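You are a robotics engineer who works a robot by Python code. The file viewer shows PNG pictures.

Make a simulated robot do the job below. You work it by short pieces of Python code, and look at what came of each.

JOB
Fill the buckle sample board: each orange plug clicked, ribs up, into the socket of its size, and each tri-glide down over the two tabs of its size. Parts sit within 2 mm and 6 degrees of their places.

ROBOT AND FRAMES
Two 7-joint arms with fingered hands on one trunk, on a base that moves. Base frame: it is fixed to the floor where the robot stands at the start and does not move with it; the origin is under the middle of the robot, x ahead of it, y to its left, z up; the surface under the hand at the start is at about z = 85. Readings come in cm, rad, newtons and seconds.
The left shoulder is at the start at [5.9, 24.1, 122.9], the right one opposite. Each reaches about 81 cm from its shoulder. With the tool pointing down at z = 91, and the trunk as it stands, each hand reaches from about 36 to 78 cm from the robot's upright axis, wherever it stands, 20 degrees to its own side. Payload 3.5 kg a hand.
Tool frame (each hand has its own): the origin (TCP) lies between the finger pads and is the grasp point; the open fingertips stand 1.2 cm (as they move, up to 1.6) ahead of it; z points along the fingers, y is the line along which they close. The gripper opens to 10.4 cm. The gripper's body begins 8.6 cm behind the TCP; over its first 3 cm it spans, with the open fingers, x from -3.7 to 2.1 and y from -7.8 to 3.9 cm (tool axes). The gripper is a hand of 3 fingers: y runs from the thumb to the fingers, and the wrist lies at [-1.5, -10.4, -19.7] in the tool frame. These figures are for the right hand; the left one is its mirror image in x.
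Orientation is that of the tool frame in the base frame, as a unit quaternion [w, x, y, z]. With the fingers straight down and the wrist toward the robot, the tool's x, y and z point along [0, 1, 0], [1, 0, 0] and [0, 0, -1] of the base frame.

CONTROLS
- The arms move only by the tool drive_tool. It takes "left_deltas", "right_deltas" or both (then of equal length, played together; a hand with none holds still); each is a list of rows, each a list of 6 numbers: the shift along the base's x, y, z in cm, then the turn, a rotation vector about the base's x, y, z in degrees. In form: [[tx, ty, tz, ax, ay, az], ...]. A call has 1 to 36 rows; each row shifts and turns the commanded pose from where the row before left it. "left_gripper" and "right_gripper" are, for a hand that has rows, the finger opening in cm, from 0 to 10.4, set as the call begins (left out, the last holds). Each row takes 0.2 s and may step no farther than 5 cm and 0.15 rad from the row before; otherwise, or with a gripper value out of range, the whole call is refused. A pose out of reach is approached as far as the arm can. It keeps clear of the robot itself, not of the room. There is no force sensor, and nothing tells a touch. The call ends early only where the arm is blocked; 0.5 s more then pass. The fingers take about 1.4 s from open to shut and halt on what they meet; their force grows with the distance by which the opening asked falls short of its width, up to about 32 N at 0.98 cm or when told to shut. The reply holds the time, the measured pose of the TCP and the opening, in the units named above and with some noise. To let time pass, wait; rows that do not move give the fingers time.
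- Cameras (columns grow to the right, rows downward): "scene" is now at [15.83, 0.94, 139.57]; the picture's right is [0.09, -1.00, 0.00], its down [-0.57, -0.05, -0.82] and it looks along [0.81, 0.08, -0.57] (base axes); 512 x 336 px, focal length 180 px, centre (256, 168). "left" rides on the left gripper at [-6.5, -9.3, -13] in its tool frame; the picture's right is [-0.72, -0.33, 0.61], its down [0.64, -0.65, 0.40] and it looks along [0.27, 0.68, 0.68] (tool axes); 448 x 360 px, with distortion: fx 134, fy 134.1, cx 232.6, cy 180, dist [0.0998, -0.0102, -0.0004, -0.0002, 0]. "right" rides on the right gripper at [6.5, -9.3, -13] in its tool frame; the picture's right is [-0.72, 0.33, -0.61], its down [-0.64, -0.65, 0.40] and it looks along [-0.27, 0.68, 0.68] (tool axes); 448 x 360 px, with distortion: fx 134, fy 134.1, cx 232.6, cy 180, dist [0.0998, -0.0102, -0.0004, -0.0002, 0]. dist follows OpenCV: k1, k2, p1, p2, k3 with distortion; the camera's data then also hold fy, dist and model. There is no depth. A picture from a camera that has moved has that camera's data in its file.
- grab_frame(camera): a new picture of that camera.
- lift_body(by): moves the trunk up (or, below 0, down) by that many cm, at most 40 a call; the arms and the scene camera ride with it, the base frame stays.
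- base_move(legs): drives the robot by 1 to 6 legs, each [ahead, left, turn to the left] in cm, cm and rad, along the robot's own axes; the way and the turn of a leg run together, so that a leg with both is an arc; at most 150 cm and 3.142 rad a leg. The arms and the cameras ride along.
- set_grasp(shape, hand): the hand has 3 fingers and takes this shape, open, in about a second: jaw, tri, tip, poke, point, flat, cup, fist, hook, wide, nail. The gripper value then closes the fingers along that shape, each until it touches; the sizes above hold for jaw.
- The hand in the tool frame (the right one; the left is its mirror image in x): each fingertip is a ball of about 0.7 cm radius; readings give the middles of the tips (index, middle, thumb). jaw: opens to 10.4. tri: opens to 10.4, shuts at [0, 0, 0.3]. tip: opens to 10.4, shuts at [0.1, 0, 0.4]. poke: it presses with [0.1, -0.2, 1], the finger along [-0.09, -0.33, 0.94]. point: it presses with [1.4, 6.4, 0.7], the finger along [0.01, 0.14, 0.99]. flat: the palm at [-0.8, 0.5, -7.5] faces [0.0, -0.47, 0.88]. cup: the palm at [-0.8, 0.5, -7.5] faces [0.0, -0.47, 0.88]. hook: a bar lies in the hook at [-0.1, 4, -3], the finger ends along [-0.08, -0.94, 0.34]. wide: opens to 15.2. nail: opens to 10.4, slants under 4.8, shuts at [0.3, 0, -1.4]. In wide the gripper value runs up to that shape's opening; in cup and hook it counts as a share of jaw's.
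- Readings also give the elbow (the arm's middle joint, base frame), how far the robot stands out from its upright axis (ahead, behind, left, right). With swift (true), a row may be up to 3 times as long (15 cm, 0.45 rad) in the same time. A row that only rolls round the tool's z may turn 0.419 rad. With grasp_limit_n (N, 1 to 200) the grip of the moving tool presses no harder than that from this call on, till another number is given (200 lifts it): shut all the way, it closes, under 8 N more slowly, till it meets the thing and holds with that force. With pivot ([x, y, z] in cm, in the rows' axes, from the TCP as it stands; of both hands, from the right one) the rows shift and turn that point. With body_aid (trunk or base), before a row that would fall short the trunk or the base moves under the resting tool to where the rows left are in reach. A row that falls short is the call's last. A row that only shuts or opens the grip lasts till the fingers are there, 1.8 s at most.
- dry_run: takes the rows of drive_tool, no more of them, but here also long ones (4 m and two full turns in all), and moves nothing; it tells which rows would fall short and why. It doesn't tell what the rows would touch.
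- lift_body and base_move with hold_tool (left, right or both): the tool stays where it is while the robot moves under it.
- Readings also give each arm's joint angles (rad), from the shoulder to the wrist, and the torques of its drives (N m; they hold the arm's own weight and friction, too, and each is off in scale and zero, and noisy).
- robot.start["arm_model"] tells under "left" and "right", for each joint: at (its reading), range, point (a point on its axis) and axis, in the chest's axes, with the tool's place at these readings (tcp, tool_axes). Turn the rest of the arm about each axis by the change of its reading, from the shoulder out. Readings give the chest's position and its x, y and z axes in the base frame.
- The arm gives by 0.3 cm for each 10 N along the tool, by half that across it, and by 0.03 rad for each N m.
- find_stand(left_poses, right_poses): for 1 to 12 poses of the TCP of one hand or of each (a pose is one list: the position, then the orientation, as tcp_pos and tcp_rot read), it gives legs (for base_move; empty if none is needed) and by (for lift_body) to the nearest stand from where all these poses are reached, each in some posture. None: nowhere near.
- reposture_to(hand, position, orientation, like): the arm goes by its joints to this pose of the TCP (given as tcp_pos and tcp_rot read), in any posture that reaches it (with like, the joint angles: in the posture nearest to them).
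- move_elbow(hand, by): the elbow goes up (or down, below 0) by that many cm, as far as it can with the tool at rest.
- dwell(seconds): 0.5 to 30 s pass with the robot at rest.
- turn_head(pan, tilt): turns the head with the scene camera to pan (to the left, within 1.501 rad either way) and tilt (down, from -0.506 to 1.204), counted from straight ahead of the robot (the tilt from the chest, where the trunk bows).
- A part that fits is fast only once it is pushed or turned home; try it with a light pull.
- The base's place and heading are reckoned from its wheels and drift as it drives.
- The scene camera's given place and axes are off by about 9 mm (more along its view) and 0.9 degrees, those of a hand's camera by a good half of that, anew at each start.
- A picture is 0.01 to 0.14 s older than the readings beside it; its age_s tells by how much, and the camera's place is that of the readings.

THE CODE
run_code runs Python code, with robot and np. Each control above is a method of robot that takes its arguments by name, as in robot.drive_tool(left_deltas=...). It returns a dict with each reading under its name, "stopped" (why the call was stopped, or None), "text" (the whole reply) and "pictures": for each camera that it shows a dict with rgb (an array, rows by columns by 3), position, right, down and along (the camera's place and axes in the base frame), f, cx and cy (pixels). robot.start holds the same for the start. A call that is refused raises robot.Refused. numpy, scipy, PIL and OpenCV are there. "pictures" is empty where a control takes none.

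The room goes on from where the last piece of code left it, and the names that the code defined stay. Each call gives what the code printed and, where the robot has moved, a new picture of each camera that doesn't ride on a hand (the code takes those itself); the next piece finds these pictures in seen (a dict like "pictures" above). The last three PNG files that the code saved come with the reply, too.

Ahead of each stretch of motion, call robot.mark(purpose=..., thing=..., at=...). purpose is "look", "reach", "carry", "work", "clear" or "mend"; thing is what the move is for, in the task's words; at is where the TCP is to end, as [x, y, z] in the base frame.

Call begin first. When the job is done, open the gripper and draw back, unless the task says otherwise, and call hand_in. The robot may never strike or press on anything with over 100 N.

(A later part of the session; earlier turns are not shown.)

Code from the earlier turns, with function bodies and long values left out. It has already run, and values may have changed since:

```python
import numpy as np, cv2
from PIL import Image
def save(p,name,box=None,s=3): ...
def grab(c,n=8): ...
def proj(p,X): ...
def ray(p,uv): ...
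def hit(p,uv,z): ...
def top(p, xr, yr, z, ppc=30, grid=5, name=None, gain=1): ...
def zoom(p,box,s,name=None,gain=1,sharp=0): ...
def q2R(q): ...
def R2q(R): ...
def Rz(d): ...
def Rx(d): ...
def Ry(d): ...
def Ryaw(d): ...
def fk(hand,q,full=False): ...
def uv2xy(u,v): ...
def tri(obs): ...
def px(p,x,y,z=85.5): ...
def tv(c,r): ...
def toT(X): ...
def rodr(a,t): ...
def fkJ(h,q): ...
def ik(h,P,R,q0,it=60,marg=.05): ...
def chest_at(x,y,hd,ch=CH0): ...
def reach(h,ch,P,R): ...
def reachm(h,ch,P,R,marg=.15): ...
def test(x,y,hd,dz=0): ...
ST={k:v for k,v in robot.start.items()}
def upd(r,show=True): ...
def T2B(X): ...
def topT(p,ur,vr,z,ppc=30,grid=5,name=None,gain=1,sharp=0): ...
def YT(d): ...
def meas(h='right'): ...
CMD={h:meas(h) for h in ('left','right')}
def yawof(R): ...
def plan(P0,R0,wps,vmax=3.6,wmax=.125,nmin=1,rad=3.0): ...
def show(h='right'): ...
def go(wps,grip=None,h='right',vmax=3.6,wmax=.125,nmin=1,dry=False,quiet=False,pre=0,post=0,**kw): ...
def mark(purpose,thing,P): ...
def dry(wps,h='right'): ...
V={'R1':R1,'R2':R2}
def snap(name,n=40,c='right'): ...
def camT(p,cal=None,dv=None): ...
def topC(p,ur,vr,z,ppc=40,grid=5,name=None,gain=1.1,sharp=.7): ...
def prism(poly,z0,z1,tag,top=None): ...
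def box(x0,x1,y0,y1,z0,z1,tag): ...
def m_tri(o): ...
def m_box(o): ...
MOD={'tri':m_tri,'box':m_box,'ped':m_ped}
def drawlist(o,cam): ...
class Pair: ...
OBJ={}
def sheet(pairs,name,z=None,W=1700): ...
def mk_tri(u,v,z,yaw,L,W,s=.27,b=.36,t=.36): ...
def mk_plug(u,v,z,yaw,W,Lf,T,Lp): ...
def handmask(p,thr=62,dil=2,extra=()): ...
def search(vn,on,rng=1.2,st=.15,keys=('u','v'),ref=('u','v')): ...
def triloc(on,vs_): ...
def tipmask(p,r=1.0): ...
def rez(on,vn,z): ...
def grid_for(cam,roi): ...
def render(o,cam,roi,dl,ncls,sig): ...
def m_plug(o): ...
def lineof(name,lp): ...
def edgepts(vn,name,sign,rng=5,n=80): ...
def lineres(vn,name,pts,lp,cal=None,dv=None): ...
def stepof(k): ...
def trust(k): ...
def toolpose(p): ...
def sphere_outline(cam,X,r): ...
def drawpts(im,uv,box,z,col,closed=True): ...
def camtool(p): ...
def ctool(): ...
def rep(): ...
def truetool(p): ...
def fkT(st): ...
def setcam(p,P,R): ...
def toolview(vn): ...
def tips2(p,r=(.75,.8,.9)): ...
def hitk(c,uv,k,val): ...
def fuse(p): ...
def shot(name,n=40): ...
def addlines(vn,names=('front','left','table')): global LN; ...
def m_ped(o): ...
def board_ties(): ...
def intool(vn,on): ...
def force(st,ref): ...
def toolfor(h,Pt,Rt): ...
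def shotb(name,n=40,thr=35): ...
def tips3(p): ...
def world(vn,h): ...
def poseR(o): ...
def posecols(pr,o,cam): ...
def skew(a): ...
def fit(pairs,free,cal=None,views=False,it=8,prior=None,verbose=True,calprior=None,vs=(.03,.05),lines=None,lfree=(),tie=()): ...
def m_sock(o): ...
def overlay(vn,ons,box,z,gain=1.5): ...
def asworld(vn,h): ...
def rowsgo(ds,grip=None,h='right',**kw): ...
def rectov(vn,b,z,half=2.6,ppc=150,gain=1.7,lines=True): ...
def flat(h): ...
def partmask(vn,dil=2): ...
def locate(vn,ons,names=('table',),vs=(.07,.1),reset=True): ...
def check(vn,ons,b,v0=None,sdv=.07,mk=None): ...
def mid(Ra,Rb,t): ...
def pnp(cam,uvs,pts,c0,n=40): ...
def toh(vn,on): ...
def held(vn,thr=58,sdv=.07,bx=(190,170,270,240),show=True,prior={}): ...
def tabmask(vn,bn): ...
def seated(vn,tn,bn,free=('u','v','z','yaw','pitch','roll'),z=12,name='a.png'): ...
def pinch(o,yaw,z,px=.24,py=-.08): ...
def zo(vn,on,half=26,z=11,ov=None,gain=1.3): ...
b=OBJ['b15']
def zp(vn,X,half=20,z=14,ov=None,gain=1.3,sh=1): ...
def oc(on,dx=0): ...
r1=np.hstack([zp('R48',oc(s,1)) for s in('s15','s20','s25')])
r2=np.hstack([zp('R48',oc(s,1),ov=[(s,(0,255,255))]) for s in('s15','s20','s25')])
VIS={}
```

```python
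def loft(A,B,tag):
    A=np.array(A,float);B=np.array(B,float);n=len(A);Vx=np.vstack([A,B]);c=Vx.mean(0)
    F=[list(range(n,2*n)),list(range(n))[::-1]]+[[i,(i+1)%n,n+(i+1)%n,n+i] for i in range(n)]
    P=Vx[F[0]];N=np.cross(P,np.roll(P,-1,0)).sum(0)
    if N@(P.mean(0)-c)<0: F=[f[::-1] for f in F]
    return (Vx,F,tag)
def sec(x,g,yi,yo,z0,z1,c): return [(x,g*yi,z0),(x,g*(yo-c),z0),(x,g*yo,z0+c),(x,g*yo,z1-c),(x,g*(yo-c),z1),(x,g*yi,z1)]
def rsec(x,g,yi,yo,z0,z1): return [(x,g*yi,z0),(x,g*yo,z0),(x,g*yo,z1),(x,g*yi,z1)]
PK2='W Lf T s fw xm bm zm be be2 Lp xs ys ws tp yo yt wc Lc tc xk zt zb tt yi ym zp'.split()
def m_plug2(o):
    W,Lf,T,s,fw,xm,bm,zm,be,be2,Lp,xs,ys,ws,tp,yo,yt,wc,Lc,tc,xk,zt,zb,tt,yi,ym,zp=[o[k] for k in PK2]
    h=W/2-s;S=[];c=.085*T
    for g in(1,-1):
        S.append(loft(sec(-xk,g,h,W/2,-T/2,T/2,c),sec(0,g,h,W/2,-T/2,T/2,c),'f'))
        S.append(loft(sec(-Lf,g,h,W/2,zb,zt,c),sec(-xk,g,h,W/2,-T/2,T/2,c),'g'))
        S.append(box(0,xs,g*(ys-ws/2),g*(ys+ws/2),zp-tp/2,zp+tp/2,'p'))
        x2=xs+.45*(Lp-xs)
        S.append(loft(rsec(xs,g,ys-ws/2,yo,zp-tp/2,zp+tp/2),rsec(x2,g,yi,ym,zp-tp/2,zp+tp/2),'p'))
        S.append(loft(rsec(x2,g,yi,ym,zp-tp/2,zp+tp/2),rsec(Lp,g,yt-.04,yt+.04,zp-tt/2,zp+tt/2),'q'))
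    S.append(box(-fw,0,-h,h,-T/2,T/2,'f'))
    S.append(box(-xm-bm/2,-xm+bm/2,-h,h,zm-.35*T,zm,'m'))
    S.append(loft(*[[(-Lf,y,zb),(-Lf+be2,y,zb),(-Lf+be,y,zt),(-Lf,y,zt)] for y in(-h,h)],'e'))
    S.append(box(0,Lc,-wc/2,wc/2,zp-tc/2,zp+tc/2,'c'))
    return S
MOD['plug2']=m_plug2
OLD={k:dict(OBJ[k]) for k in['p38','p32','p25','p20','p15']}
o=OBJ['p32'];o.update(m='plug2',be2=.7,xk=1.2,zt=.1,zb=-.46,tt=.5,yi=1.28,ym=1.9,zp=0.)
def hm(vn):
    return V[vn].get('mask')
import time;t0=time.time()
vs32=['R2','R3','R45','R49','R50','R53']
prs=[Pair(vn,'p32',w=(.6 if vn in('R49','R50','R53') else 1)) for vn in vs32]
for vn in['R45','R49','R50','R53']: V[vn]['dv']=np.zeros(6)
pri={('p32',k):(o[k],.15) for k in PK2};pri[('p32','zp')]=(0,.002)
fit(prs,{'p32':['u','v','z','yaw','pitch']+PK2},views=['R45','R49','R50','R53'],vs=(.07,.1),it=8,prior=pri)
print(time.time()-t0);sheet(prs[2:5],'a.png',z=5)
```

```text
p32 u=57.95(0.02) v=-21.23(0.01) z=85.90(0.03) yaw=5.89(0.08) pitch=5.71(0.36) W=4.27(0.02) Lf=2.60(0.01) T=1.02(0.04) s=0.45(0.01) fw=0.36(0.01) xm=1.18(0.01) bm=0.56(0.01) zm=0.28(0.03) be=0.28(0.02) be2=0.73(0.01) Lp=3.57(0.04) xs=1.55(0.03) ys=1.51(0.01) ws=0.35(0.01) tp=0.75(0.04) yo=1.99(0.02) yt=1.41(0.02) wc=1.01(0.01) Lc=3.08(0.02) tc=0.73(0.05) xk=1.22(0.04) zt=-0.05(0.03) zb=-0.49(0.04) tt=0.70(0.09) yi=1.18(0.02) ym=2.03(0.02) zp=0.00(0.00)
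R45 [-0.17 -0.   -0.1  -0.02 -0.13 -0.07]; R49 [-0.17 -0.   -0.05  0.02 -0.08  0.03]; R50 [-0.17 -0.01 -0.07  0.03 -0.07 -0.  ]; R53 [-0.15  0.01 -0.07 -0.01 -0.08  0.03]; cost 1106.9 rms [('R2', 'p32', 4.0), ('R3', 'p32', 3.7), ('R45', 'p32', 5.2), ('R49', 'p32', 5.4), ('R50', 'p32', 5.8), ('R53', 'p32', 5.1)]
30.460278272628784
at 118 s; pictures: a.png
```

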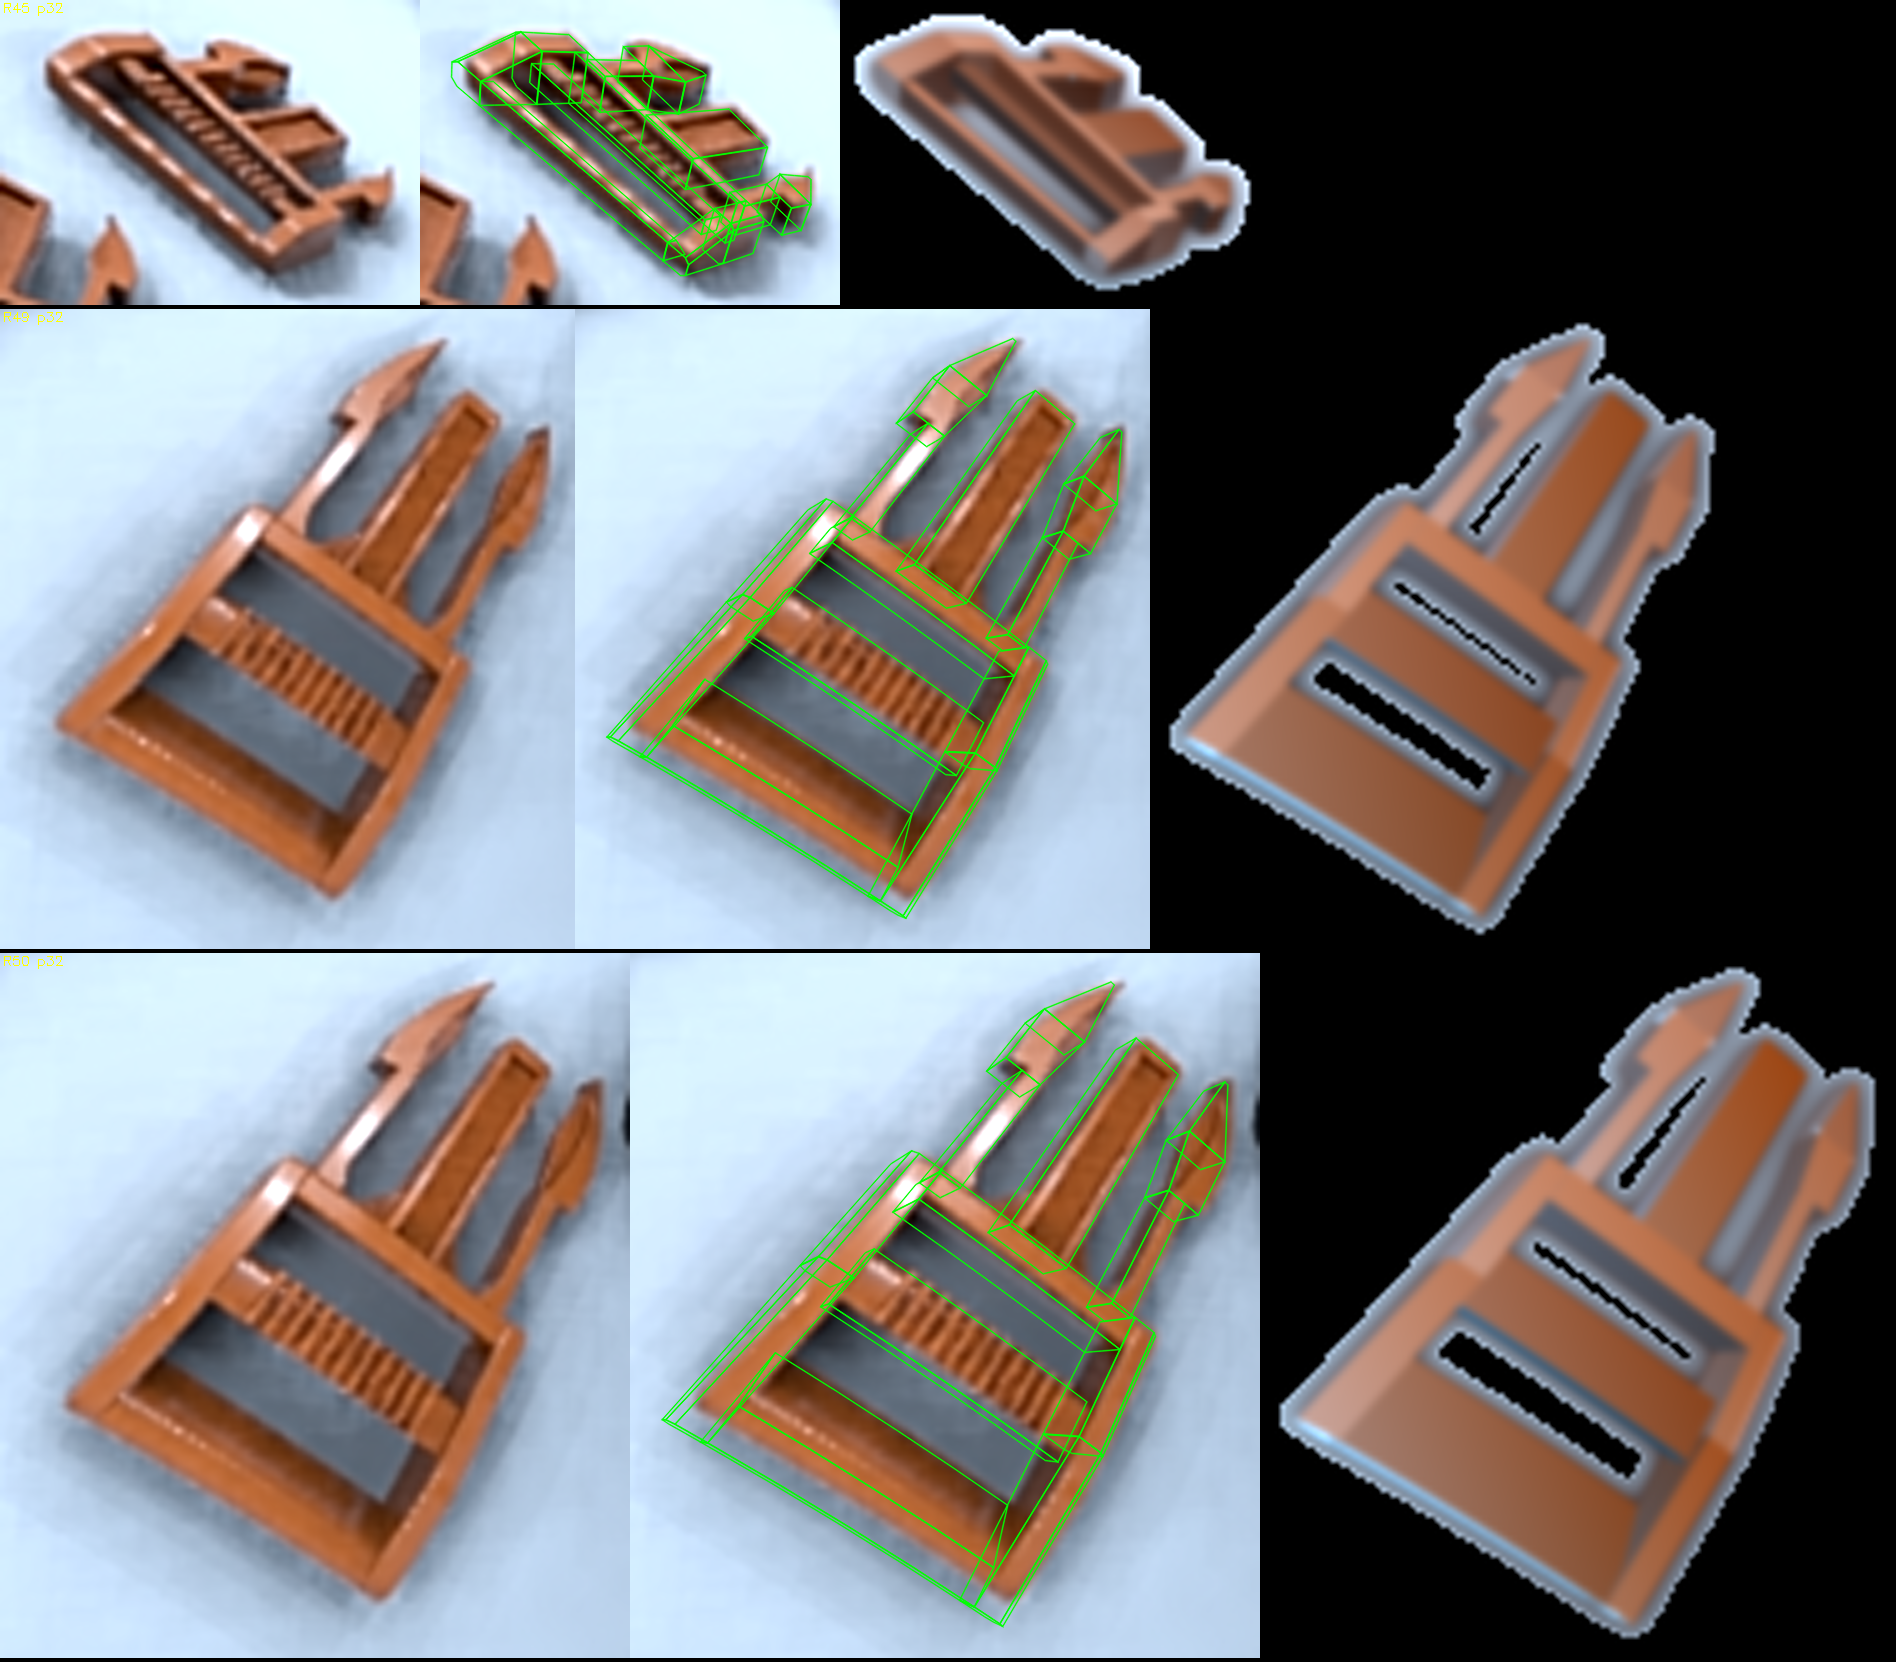

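```python
def res2(s,o,cam,flat=True):
    A=s.design(o,cam)*s.W[:,None];D=s.D*s.W[:,None]
    G=A.T@A+np.eye(A.shape[1])*1e-2; n=s.nc;lam=o.get('lam',.3)
    G[:n,:n]+=lam*(np.eye(n)-1/n)
    c=np.linalg.solve(G,A.T@D);r=A@c-D
    if not flat: return r
    if lam>.3: r=np.vstack([r,np.sqrt(lam)*(c[:n]-c[:n].mean(0))])
    return r.ravel()*s.w/25
Pair.res=res2
o=OBJ['p32'];o.update(lam=8,W=4.15,Lf=2.5,pitch=2,tp=.6,tc=.58,tt=.55,T=.95,s=.38,ws=.28,wc=.92,z=85.95,lw=.35)
pri={('p32',k):(o[k],.15) for k in PK2};pri[('p32','zp')]=(0,.002)
fit(prs,{'p32':['u','v','z','yaw','pitch']+PK2},views=['R45','R49','R50','R53'],vs=(.07,.1),it=10,prior=pri)
sheet(prs[2:5],'a.png',z=5)
```

```text
p32 u=57.93(0.02) v=-21.24(0.01) z=86.19(0.03) yaw=6.00(0.08) pitch=4.94(0.37) W=4.13(0.01) Lf=2.43(0.01) T=0.44(0.03) s=0.33(0.01) fw=0.25(0.01) xm=1.16(0.01) bm=0.42(0.01) zm=0.19(0.04) be=0.26(0.01) be2=0.52(0.01) Lp=3.46(0.04) xs=1.66(0.03) ys=1.51(0.01) ws=0.22(0.02) tp=0.39(0.04) yo=1.97(0.02) yt=1.41(0.02) wc=0.88(0.02) Lc=3.05(0.03) tc=0.32(0.05) xk=1.52(0.05) zt=-0.25(0.03) zb=-0.55(0.03) tt=0.38(0.08) yi=1.27(0.02) ym=1.93(0.02) zp=-0.00(0.00)
R45 [-0.18  0.02 -0.11  0.04 -0.13 -0.09]; R49 [-0.16 -0.   -0.07 -0.02 -0.08  0.03]; R50 [-0.18 -0.02 -0.13 -0.03 -0.09  0.02]; R53 [-0.14  0.02 -0.11 -0.03 -0.08  0.02]; cost 1004.1 rms [('R2', 'p32', 4.7), ('R3', 'p32', 5.1), ('R45', 'p32', 5.8), ('R49', 'p32', 5.1), ('R50', 'p32', 5.2), ('R53', 'p32', 4.9)]
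at 118 s; pictures: a.png
```

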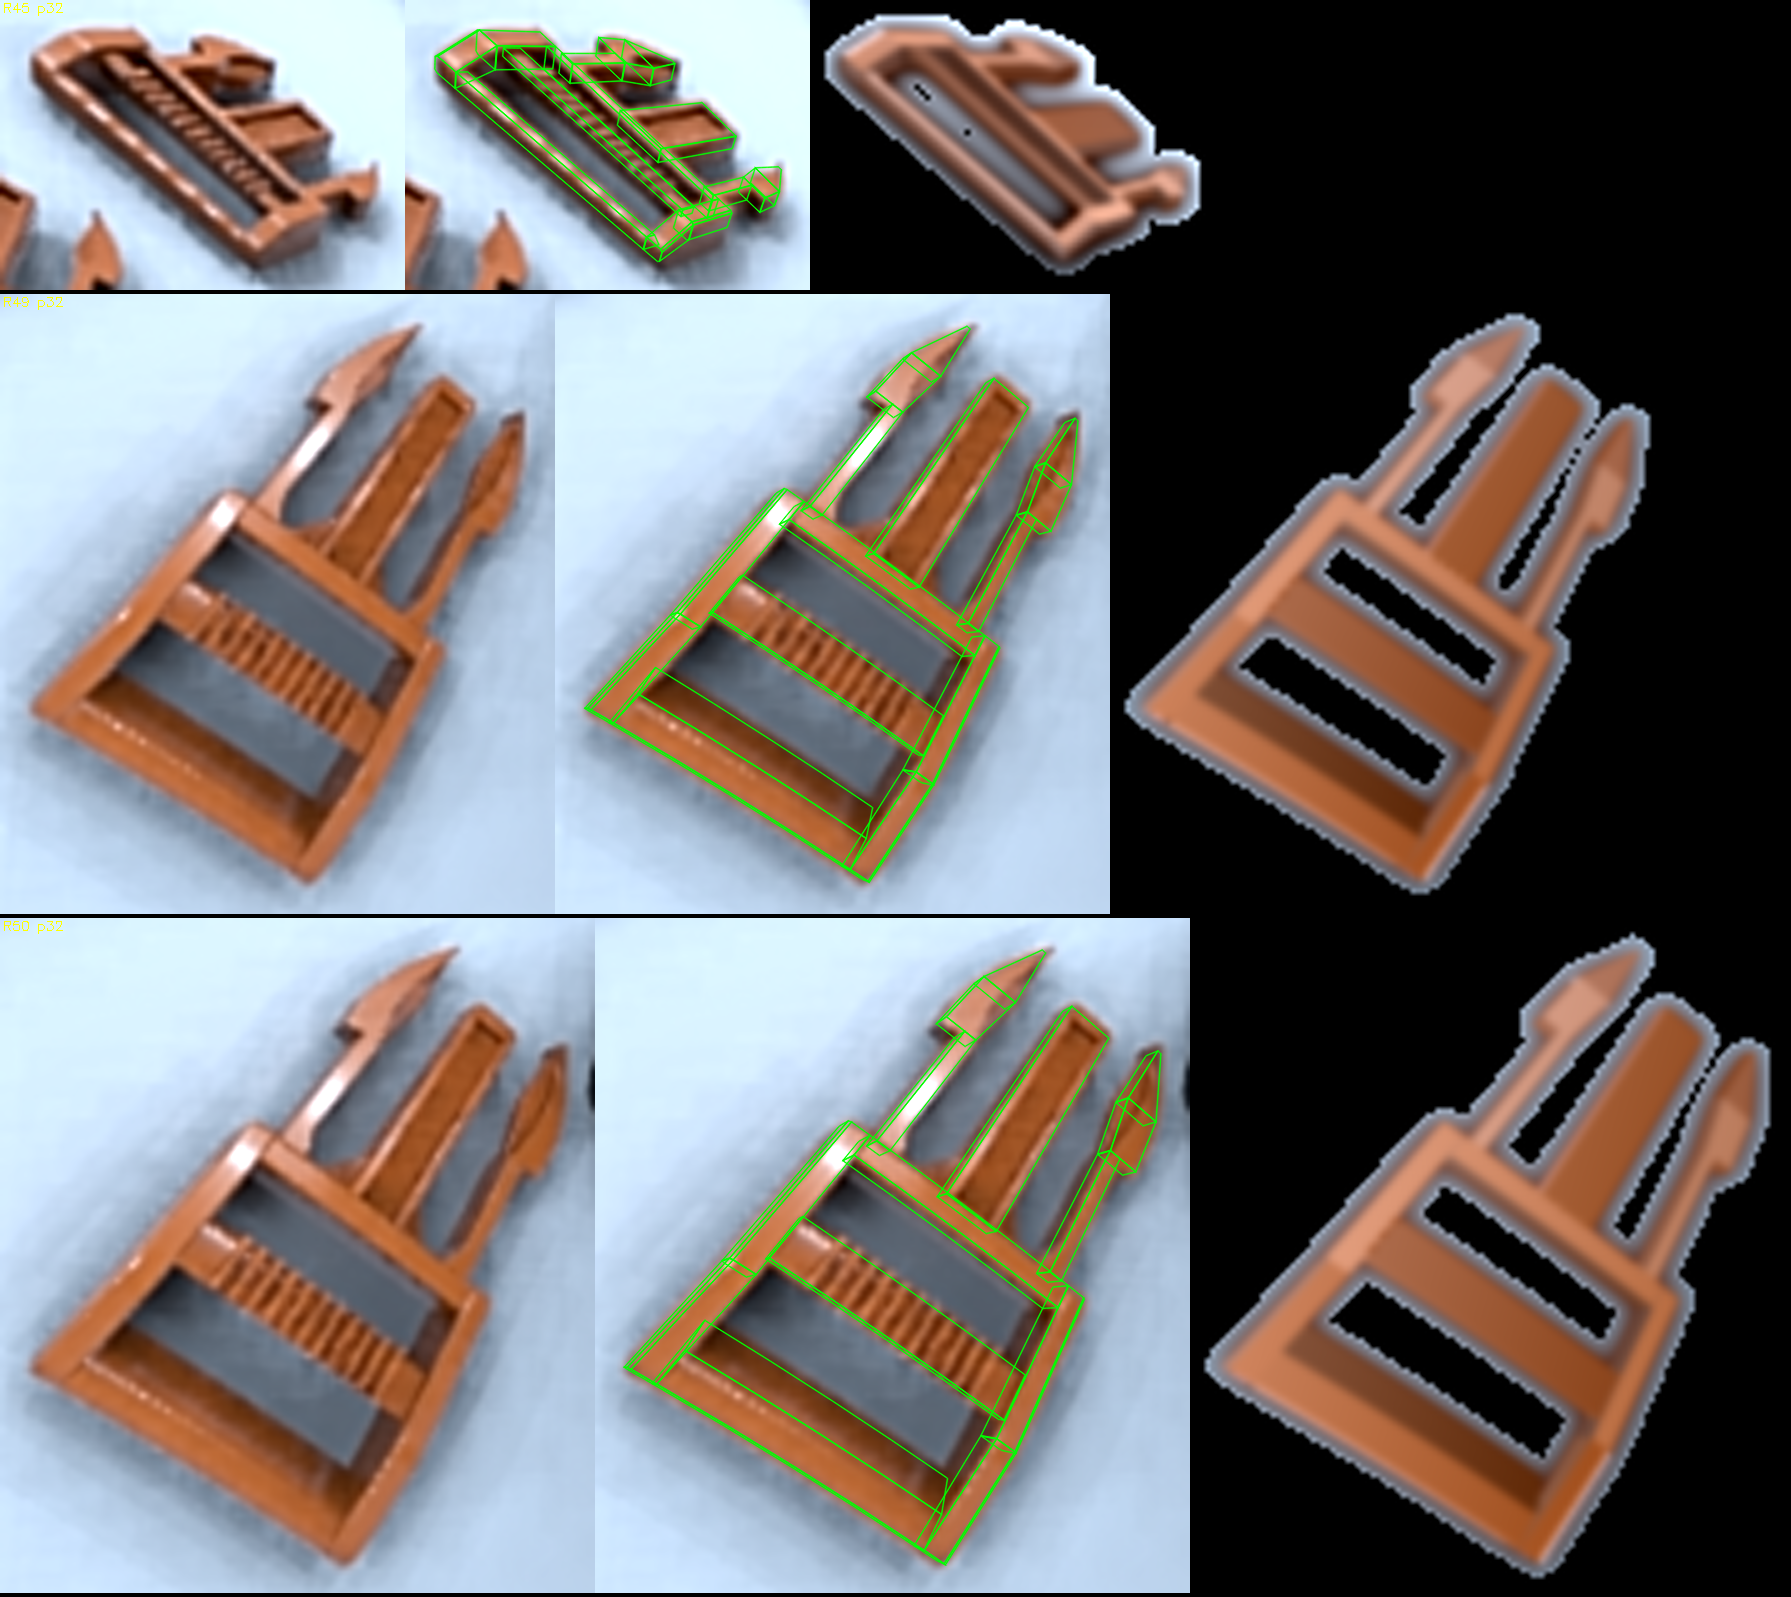

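```python
def res2(s,o,cam,flat=True):
    A=s.design(o,cam)*s.W[:,None];D=s.D*s.W[:,None]
    G=A.T@A+np.eye(A.shape[1])*1e-2; n=s.nc;lam=o.get('lam',None)
    if lam is None:
        G[:n,:n]+=.3*(np.eye(n)-1/n);r=A@np.linalg.solve(G,A.T@D)-D
        return r.ravel()*s.w/25 if flat else r
    top=np.array([k[1]==2 for k in s.cls],float)
    tgt=np.where(top>0,1,o.get('sf',.42));L=np.eye(n)-np.outer(tgt,top/top.sum())
    G[:n,:n]+=lam*L.T@L
    c=np.linalg.solve(G,A.T@D);r=A@c-D
    if not flat: return r
    return np.vstack([r,np.sqrt(lam)*L@c[:n]]).ravel()*s.w/25
Pair.res=res2
PK2='W Lf T s fw xm bm zm be be2 Lp xs ys ws tp yo yt wc Lc tc xk zt zb tt yi ym zp hp hb'.split()
def m_plug2(o):
    W,Lf,T,s,fw,xm,bm,zm,be,be2,Lp,xs,ys,ws,tp,yo,yt,wc,Lc,tc,xk,zt,zb,tt,yi,ym,zp,hp,hb=[o[k] for k in PK2]
    h=W/2-s;S=[];c=.085*T
    for g in(1,-1):
        S.append(loft(sec(-xk,g,h,W/2,-T/2+hb,T/2+hp,c),sec(0,g,h,W/2,-T/2,T/2,c),'f'))
        S.append(loft(sec(-Lf,g,h,W/2,zb,zt,c),sec(-xk,g,h,W/2,-T/2+hb,T/2+hp,c),'g'))
        S.append(box(0,xs,g*(ys-ws/2),g*(ys+ws/2),zp-tp/2,zp+tp/2,'p'))
        x2=xs+.45*(Lp-xs)
        S.append(loft(rsec(xs,g,ys-ws/2,yo,zp-tp/2,zp+tp/2),rsec(x2,g,yi,ym,zp-tp/2,zp+tp/2),'p'))
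        S.append(loft(rsec(x2,g,yi,ym,zp-tp/2,zp+tp/2),rsec(Lp,g,yt-.04,yt+.04,zp-tt/2,zp+tt/2),'q'))
    S.append(box(-fw,0,-h,h,-T/2,T/2,'f'))
    S.append(box(-xm-bm/2,-xm+bm/2,-h,h,zm-.35*T,zm,'m'))
    S.append(loft(*[[(-Lf,y,zb),(-Lf+be2,y,zb),(-Lf+be,y,zt),(-Lf,y,zt)] for y in(-h,h)],'e'))
    S.append(box(0,Lc,-wc/2,wc/2,zp-tc/2,zp+tc/2,'c'))
    return S
MOD['plug2']=m_plug2
o=OBJ['p32'];o.update(lam=4,W=4.15,Lf=2.45,pitch=2,tp=.6,tc=.58,tt=.55,T=.9,s=.35,ws=.26,wc=.9,z=85.95,lw=.3,hp=.05,hb=0,zt=.05,zb=-.45,xk=1.3,zm=.4)
pri={('p32',k):(o[k],.15) for k in PK2};pri[('p32','zp')]=(0,.002);pri[('p32','hb')]=(0,.05)
fit(prs,{'p32':['u','v','z','yaw','pitch']+PK2},views=['R45','R49','R50','R53'],vs=(.07,.1),it=10,prior=pri)
sheet(prs[:4],'a.png',z=5)
```

```text
p32 u=57.94(0.02) v=-21.23(0.01) z=86.01(0.03) yaw=6.05(0.07) pitch=3.74(0.45) W=4.17(0.01) Lf=2.45(0.01) T=0.76(0.04) s=0.37(0.01) fw=0.31(0.01) xm=1.16(0.01) bm=0.44(0.01) zm=0.33(0.04) be=0.28(0.01) be2=0.55(0.01) Lp=3.50(0.04) xs=1.59(0.03) ys=1.52(0.01) ws=0.27(0.01) tp=0.49(0.04) yo=1.98(0.02) yt=1.40(0.02) wc=0.94(0.02) Lc=3.08(0.03) tc=0.45(0.04) xk=1.53(0.04) zt=-0.09(0.04) zb=-0.43(0.04) tt=0.49(0.08) yi=1.25(0.02) ym=1.98(0.02) zp=-0.00(0.00) hp=-0.01(0.03) hb=-0.00(0.05)
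R45 [-0.2   0.02 -0.08 -0.   -0.13 -0.11]; R49 [-0.18 -0.   -0.05 -0.   -0.08  0.04]; R50 [-0.2  -0.02 -0.1  -0.01 -0.09  0.03]; R53 [-0.16  0.01 -0.1  -0.02 -0.08  0.03]; cost 827.5 rms [('R2', 'p32', 4.0), ('R3', 'p32', 4.2), ('R45', 'p32', 4.6), ('R49', 'p32', 4.9), ('R50', 'p32', 5.0), ('R53', 'p32', 4.6)]
at 118 s; pictures: a.png
```

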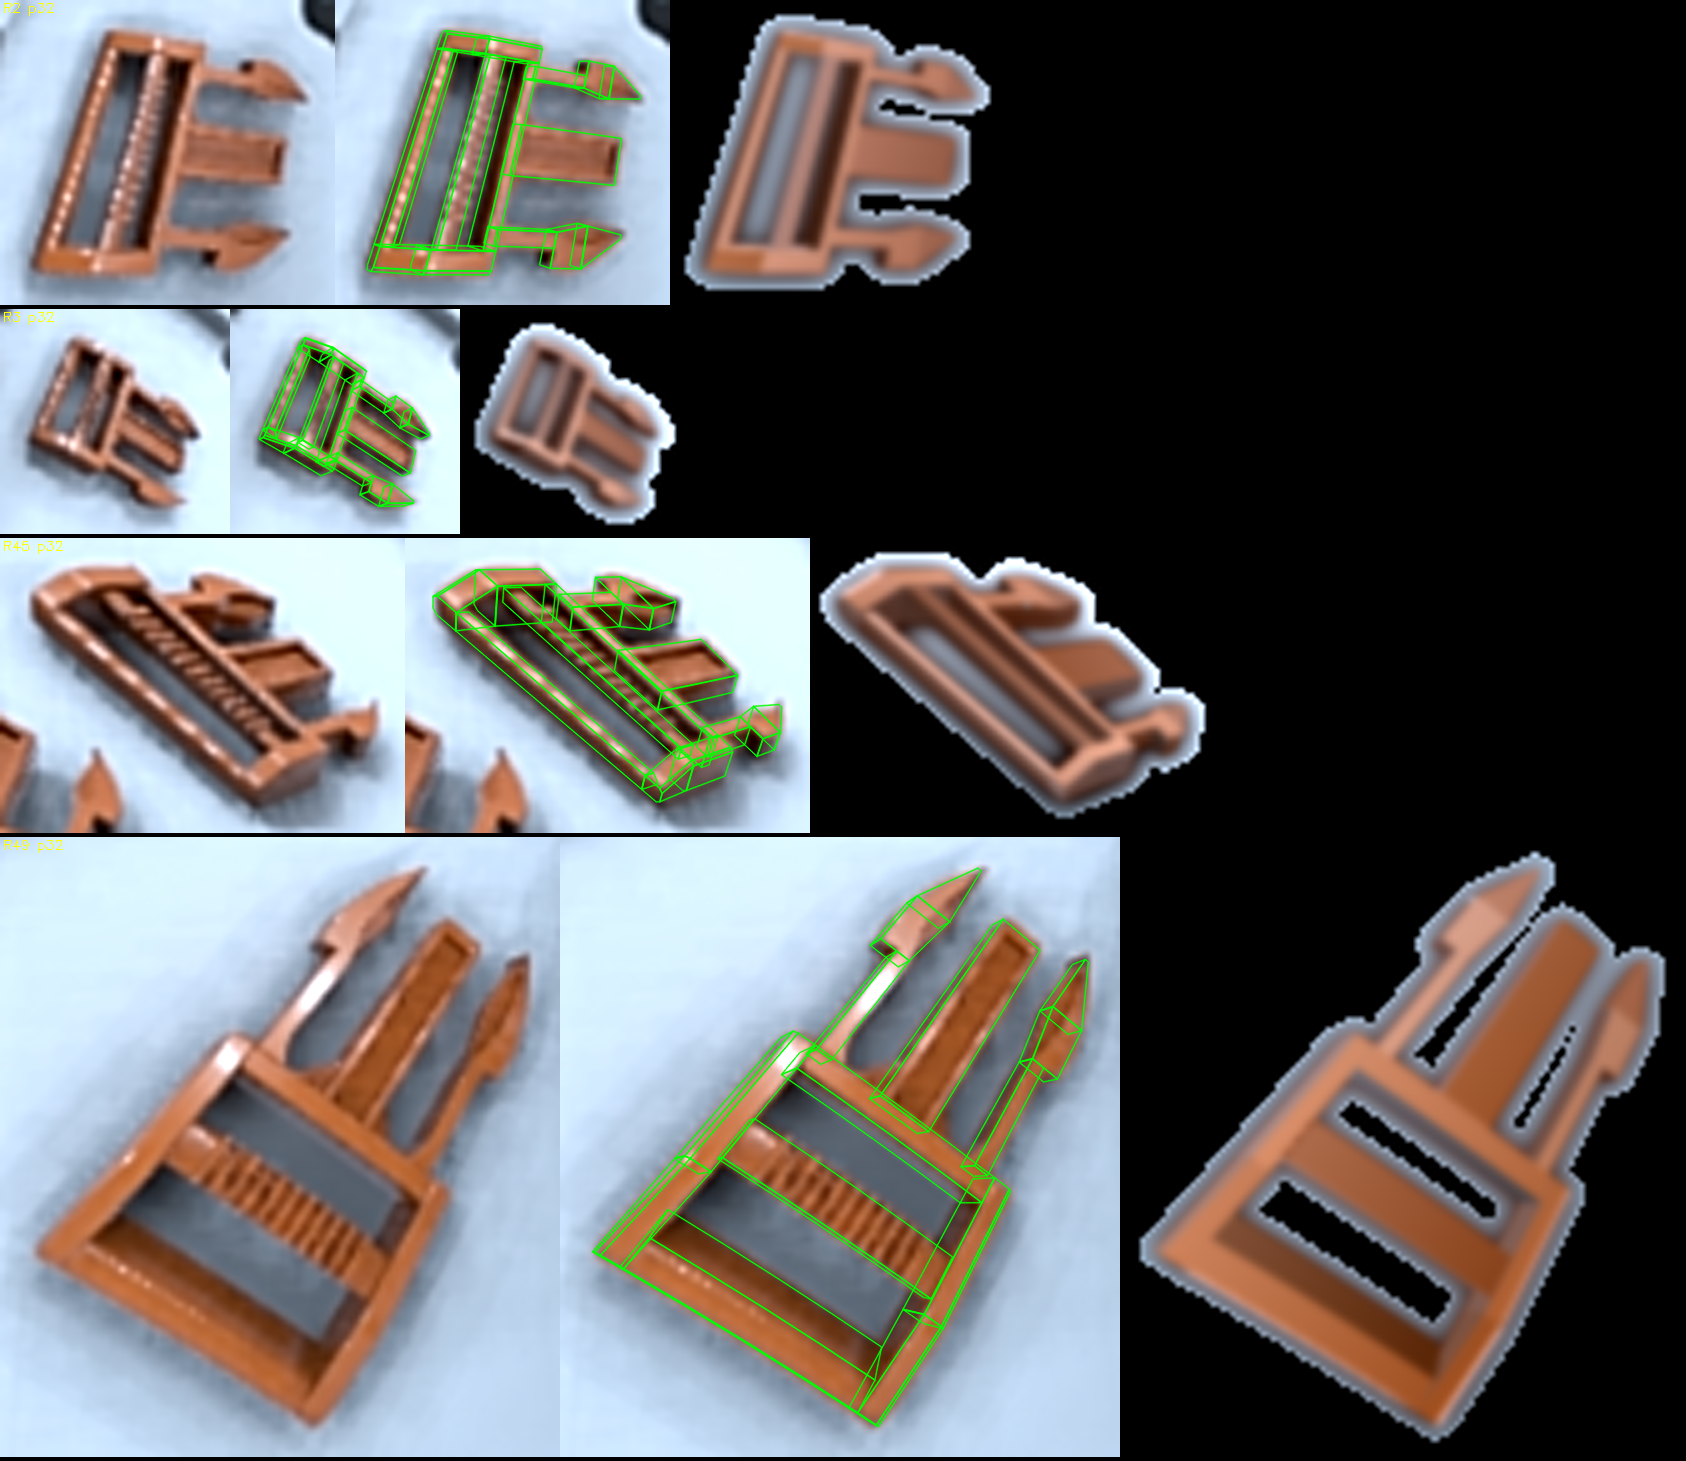

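```python
P0,R0=CMD['right']
go([(P0+[0,0,2.0],R0),(P0+[.8,-1.5,4.6],YT(4))],vmax=1.8)
r=robot.set_grasp(shape='tri',hand='right');upd(r,False);show('right');print(ST['right_fingertips'])
p=snap('R58',30);p['cmd']=CMD['right']
Image.fromarray(np.clip(V['R58']['rgb']*1.3,0,255).astype(np.uint8)).resize((1344,1080),Image.BICUBIC).save('b.png')
```

```text
t 119.1 stop None P [49.14 27.76 91.09] yaw 3.9 err [ 0.08 -0.19 -0.02] [-0.   0.3 -0.1] open 3.31
t 120.0 stop None P [49.14 27.75 91.1 ] yaw 3.9 err [ 0.09 -0.2  -0.01] [-0.1  0.1 -0.1] open 9.53
[[0.67, 5.49, 0.38], [-0.81, 5.2, 0.49], [0.09, -5.82, 0.2]]
at 122 s; pictures: scene, b.png
```

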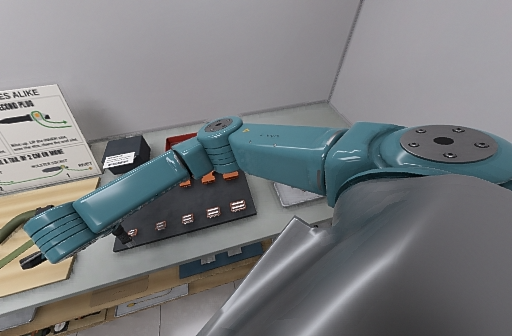

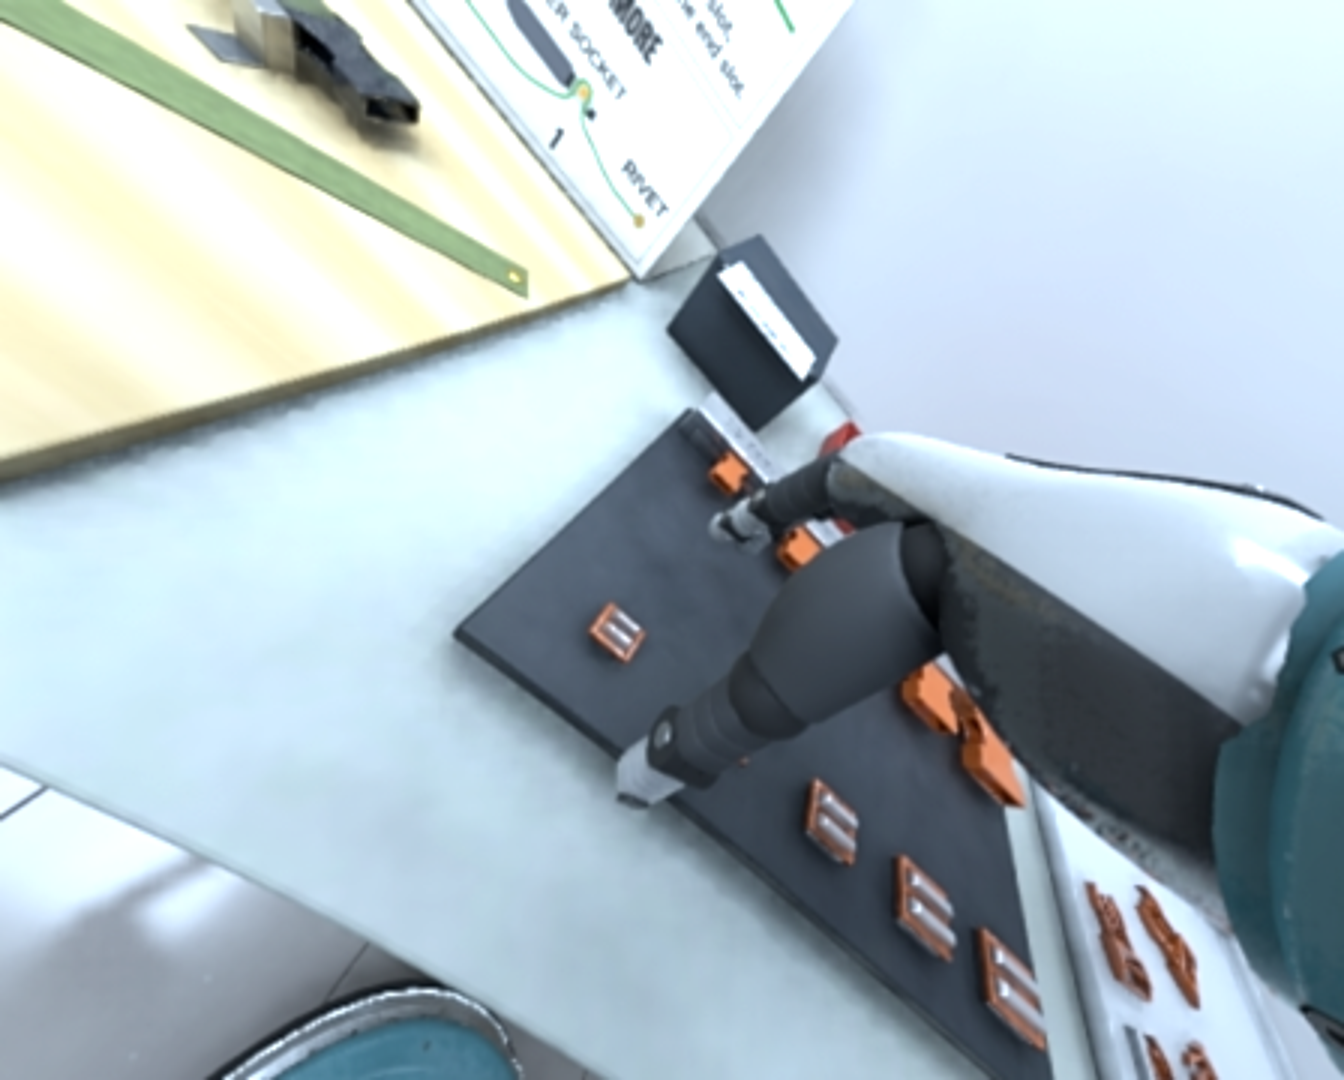

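```python
OBJ['p32'].update(pitch=3.2)
def plugpose(on,back,z,py=0.):
    o=OBJ[on];R=YT(o['yaw']+90);P=np.array([o['u'],o['v'],0])-back*Rz(o['yaw'])[:,0]-R@[0,py,0];P[2]=z;return P,R
P,R=plugpose('p32',1.26,88.0);print(P)
mark('reach','32 mm plug',(P[0],P[1],86.7))
wp=[((52,12,91.5),YT(35)),((54.5,-8,91.3),YT(75)),((56.4,-19.5,89.6),YT(94)),(P,R)]
go(wp,vmax=4.2,wmax=.135,dry=True)
go(wp,grip=5.3,vmax=4.2,wmax=.135)
print(ST['right_fingertips'])
p=shotb('R59',thr=58)
Image.fromarray(np.clip(V['R59']['rgb']*1.1,0,255).astype(np.uint8)).resize((1344,1080),Image.BICUBIC).save('b.png')
bx=(180,160,290,260)
Image.fromarray(np.hstack([zoom(V['R59'],bx,8,None,1.3,1),overlay('R59',[('p32',(0,255,0))],bx,8,1.3)])).save('a.png')
```

```text
[ 56.68746516 -21.36635106  88.        ]
15 every row is in reach
right fingertips at the last pose, as now bent (base frame): [[57.6, 2.3, 87.6], [58.9, 3.4, 87.6], [63.0, -7.7, 87.8]]
t 125.7 stop None P [ 56.74 -21.39  87.98] yaw 95.7 err [ 0.05 -0.02 -0.02] [ 0.4  0.1 -0.3] open 5.2
[[0.76, 3.4, 0.4], [-0.89, 3.35, 0.36], [0.01, -3.36, 0.3]]
at 126 s; pictures: scene, b.png, a.png
```

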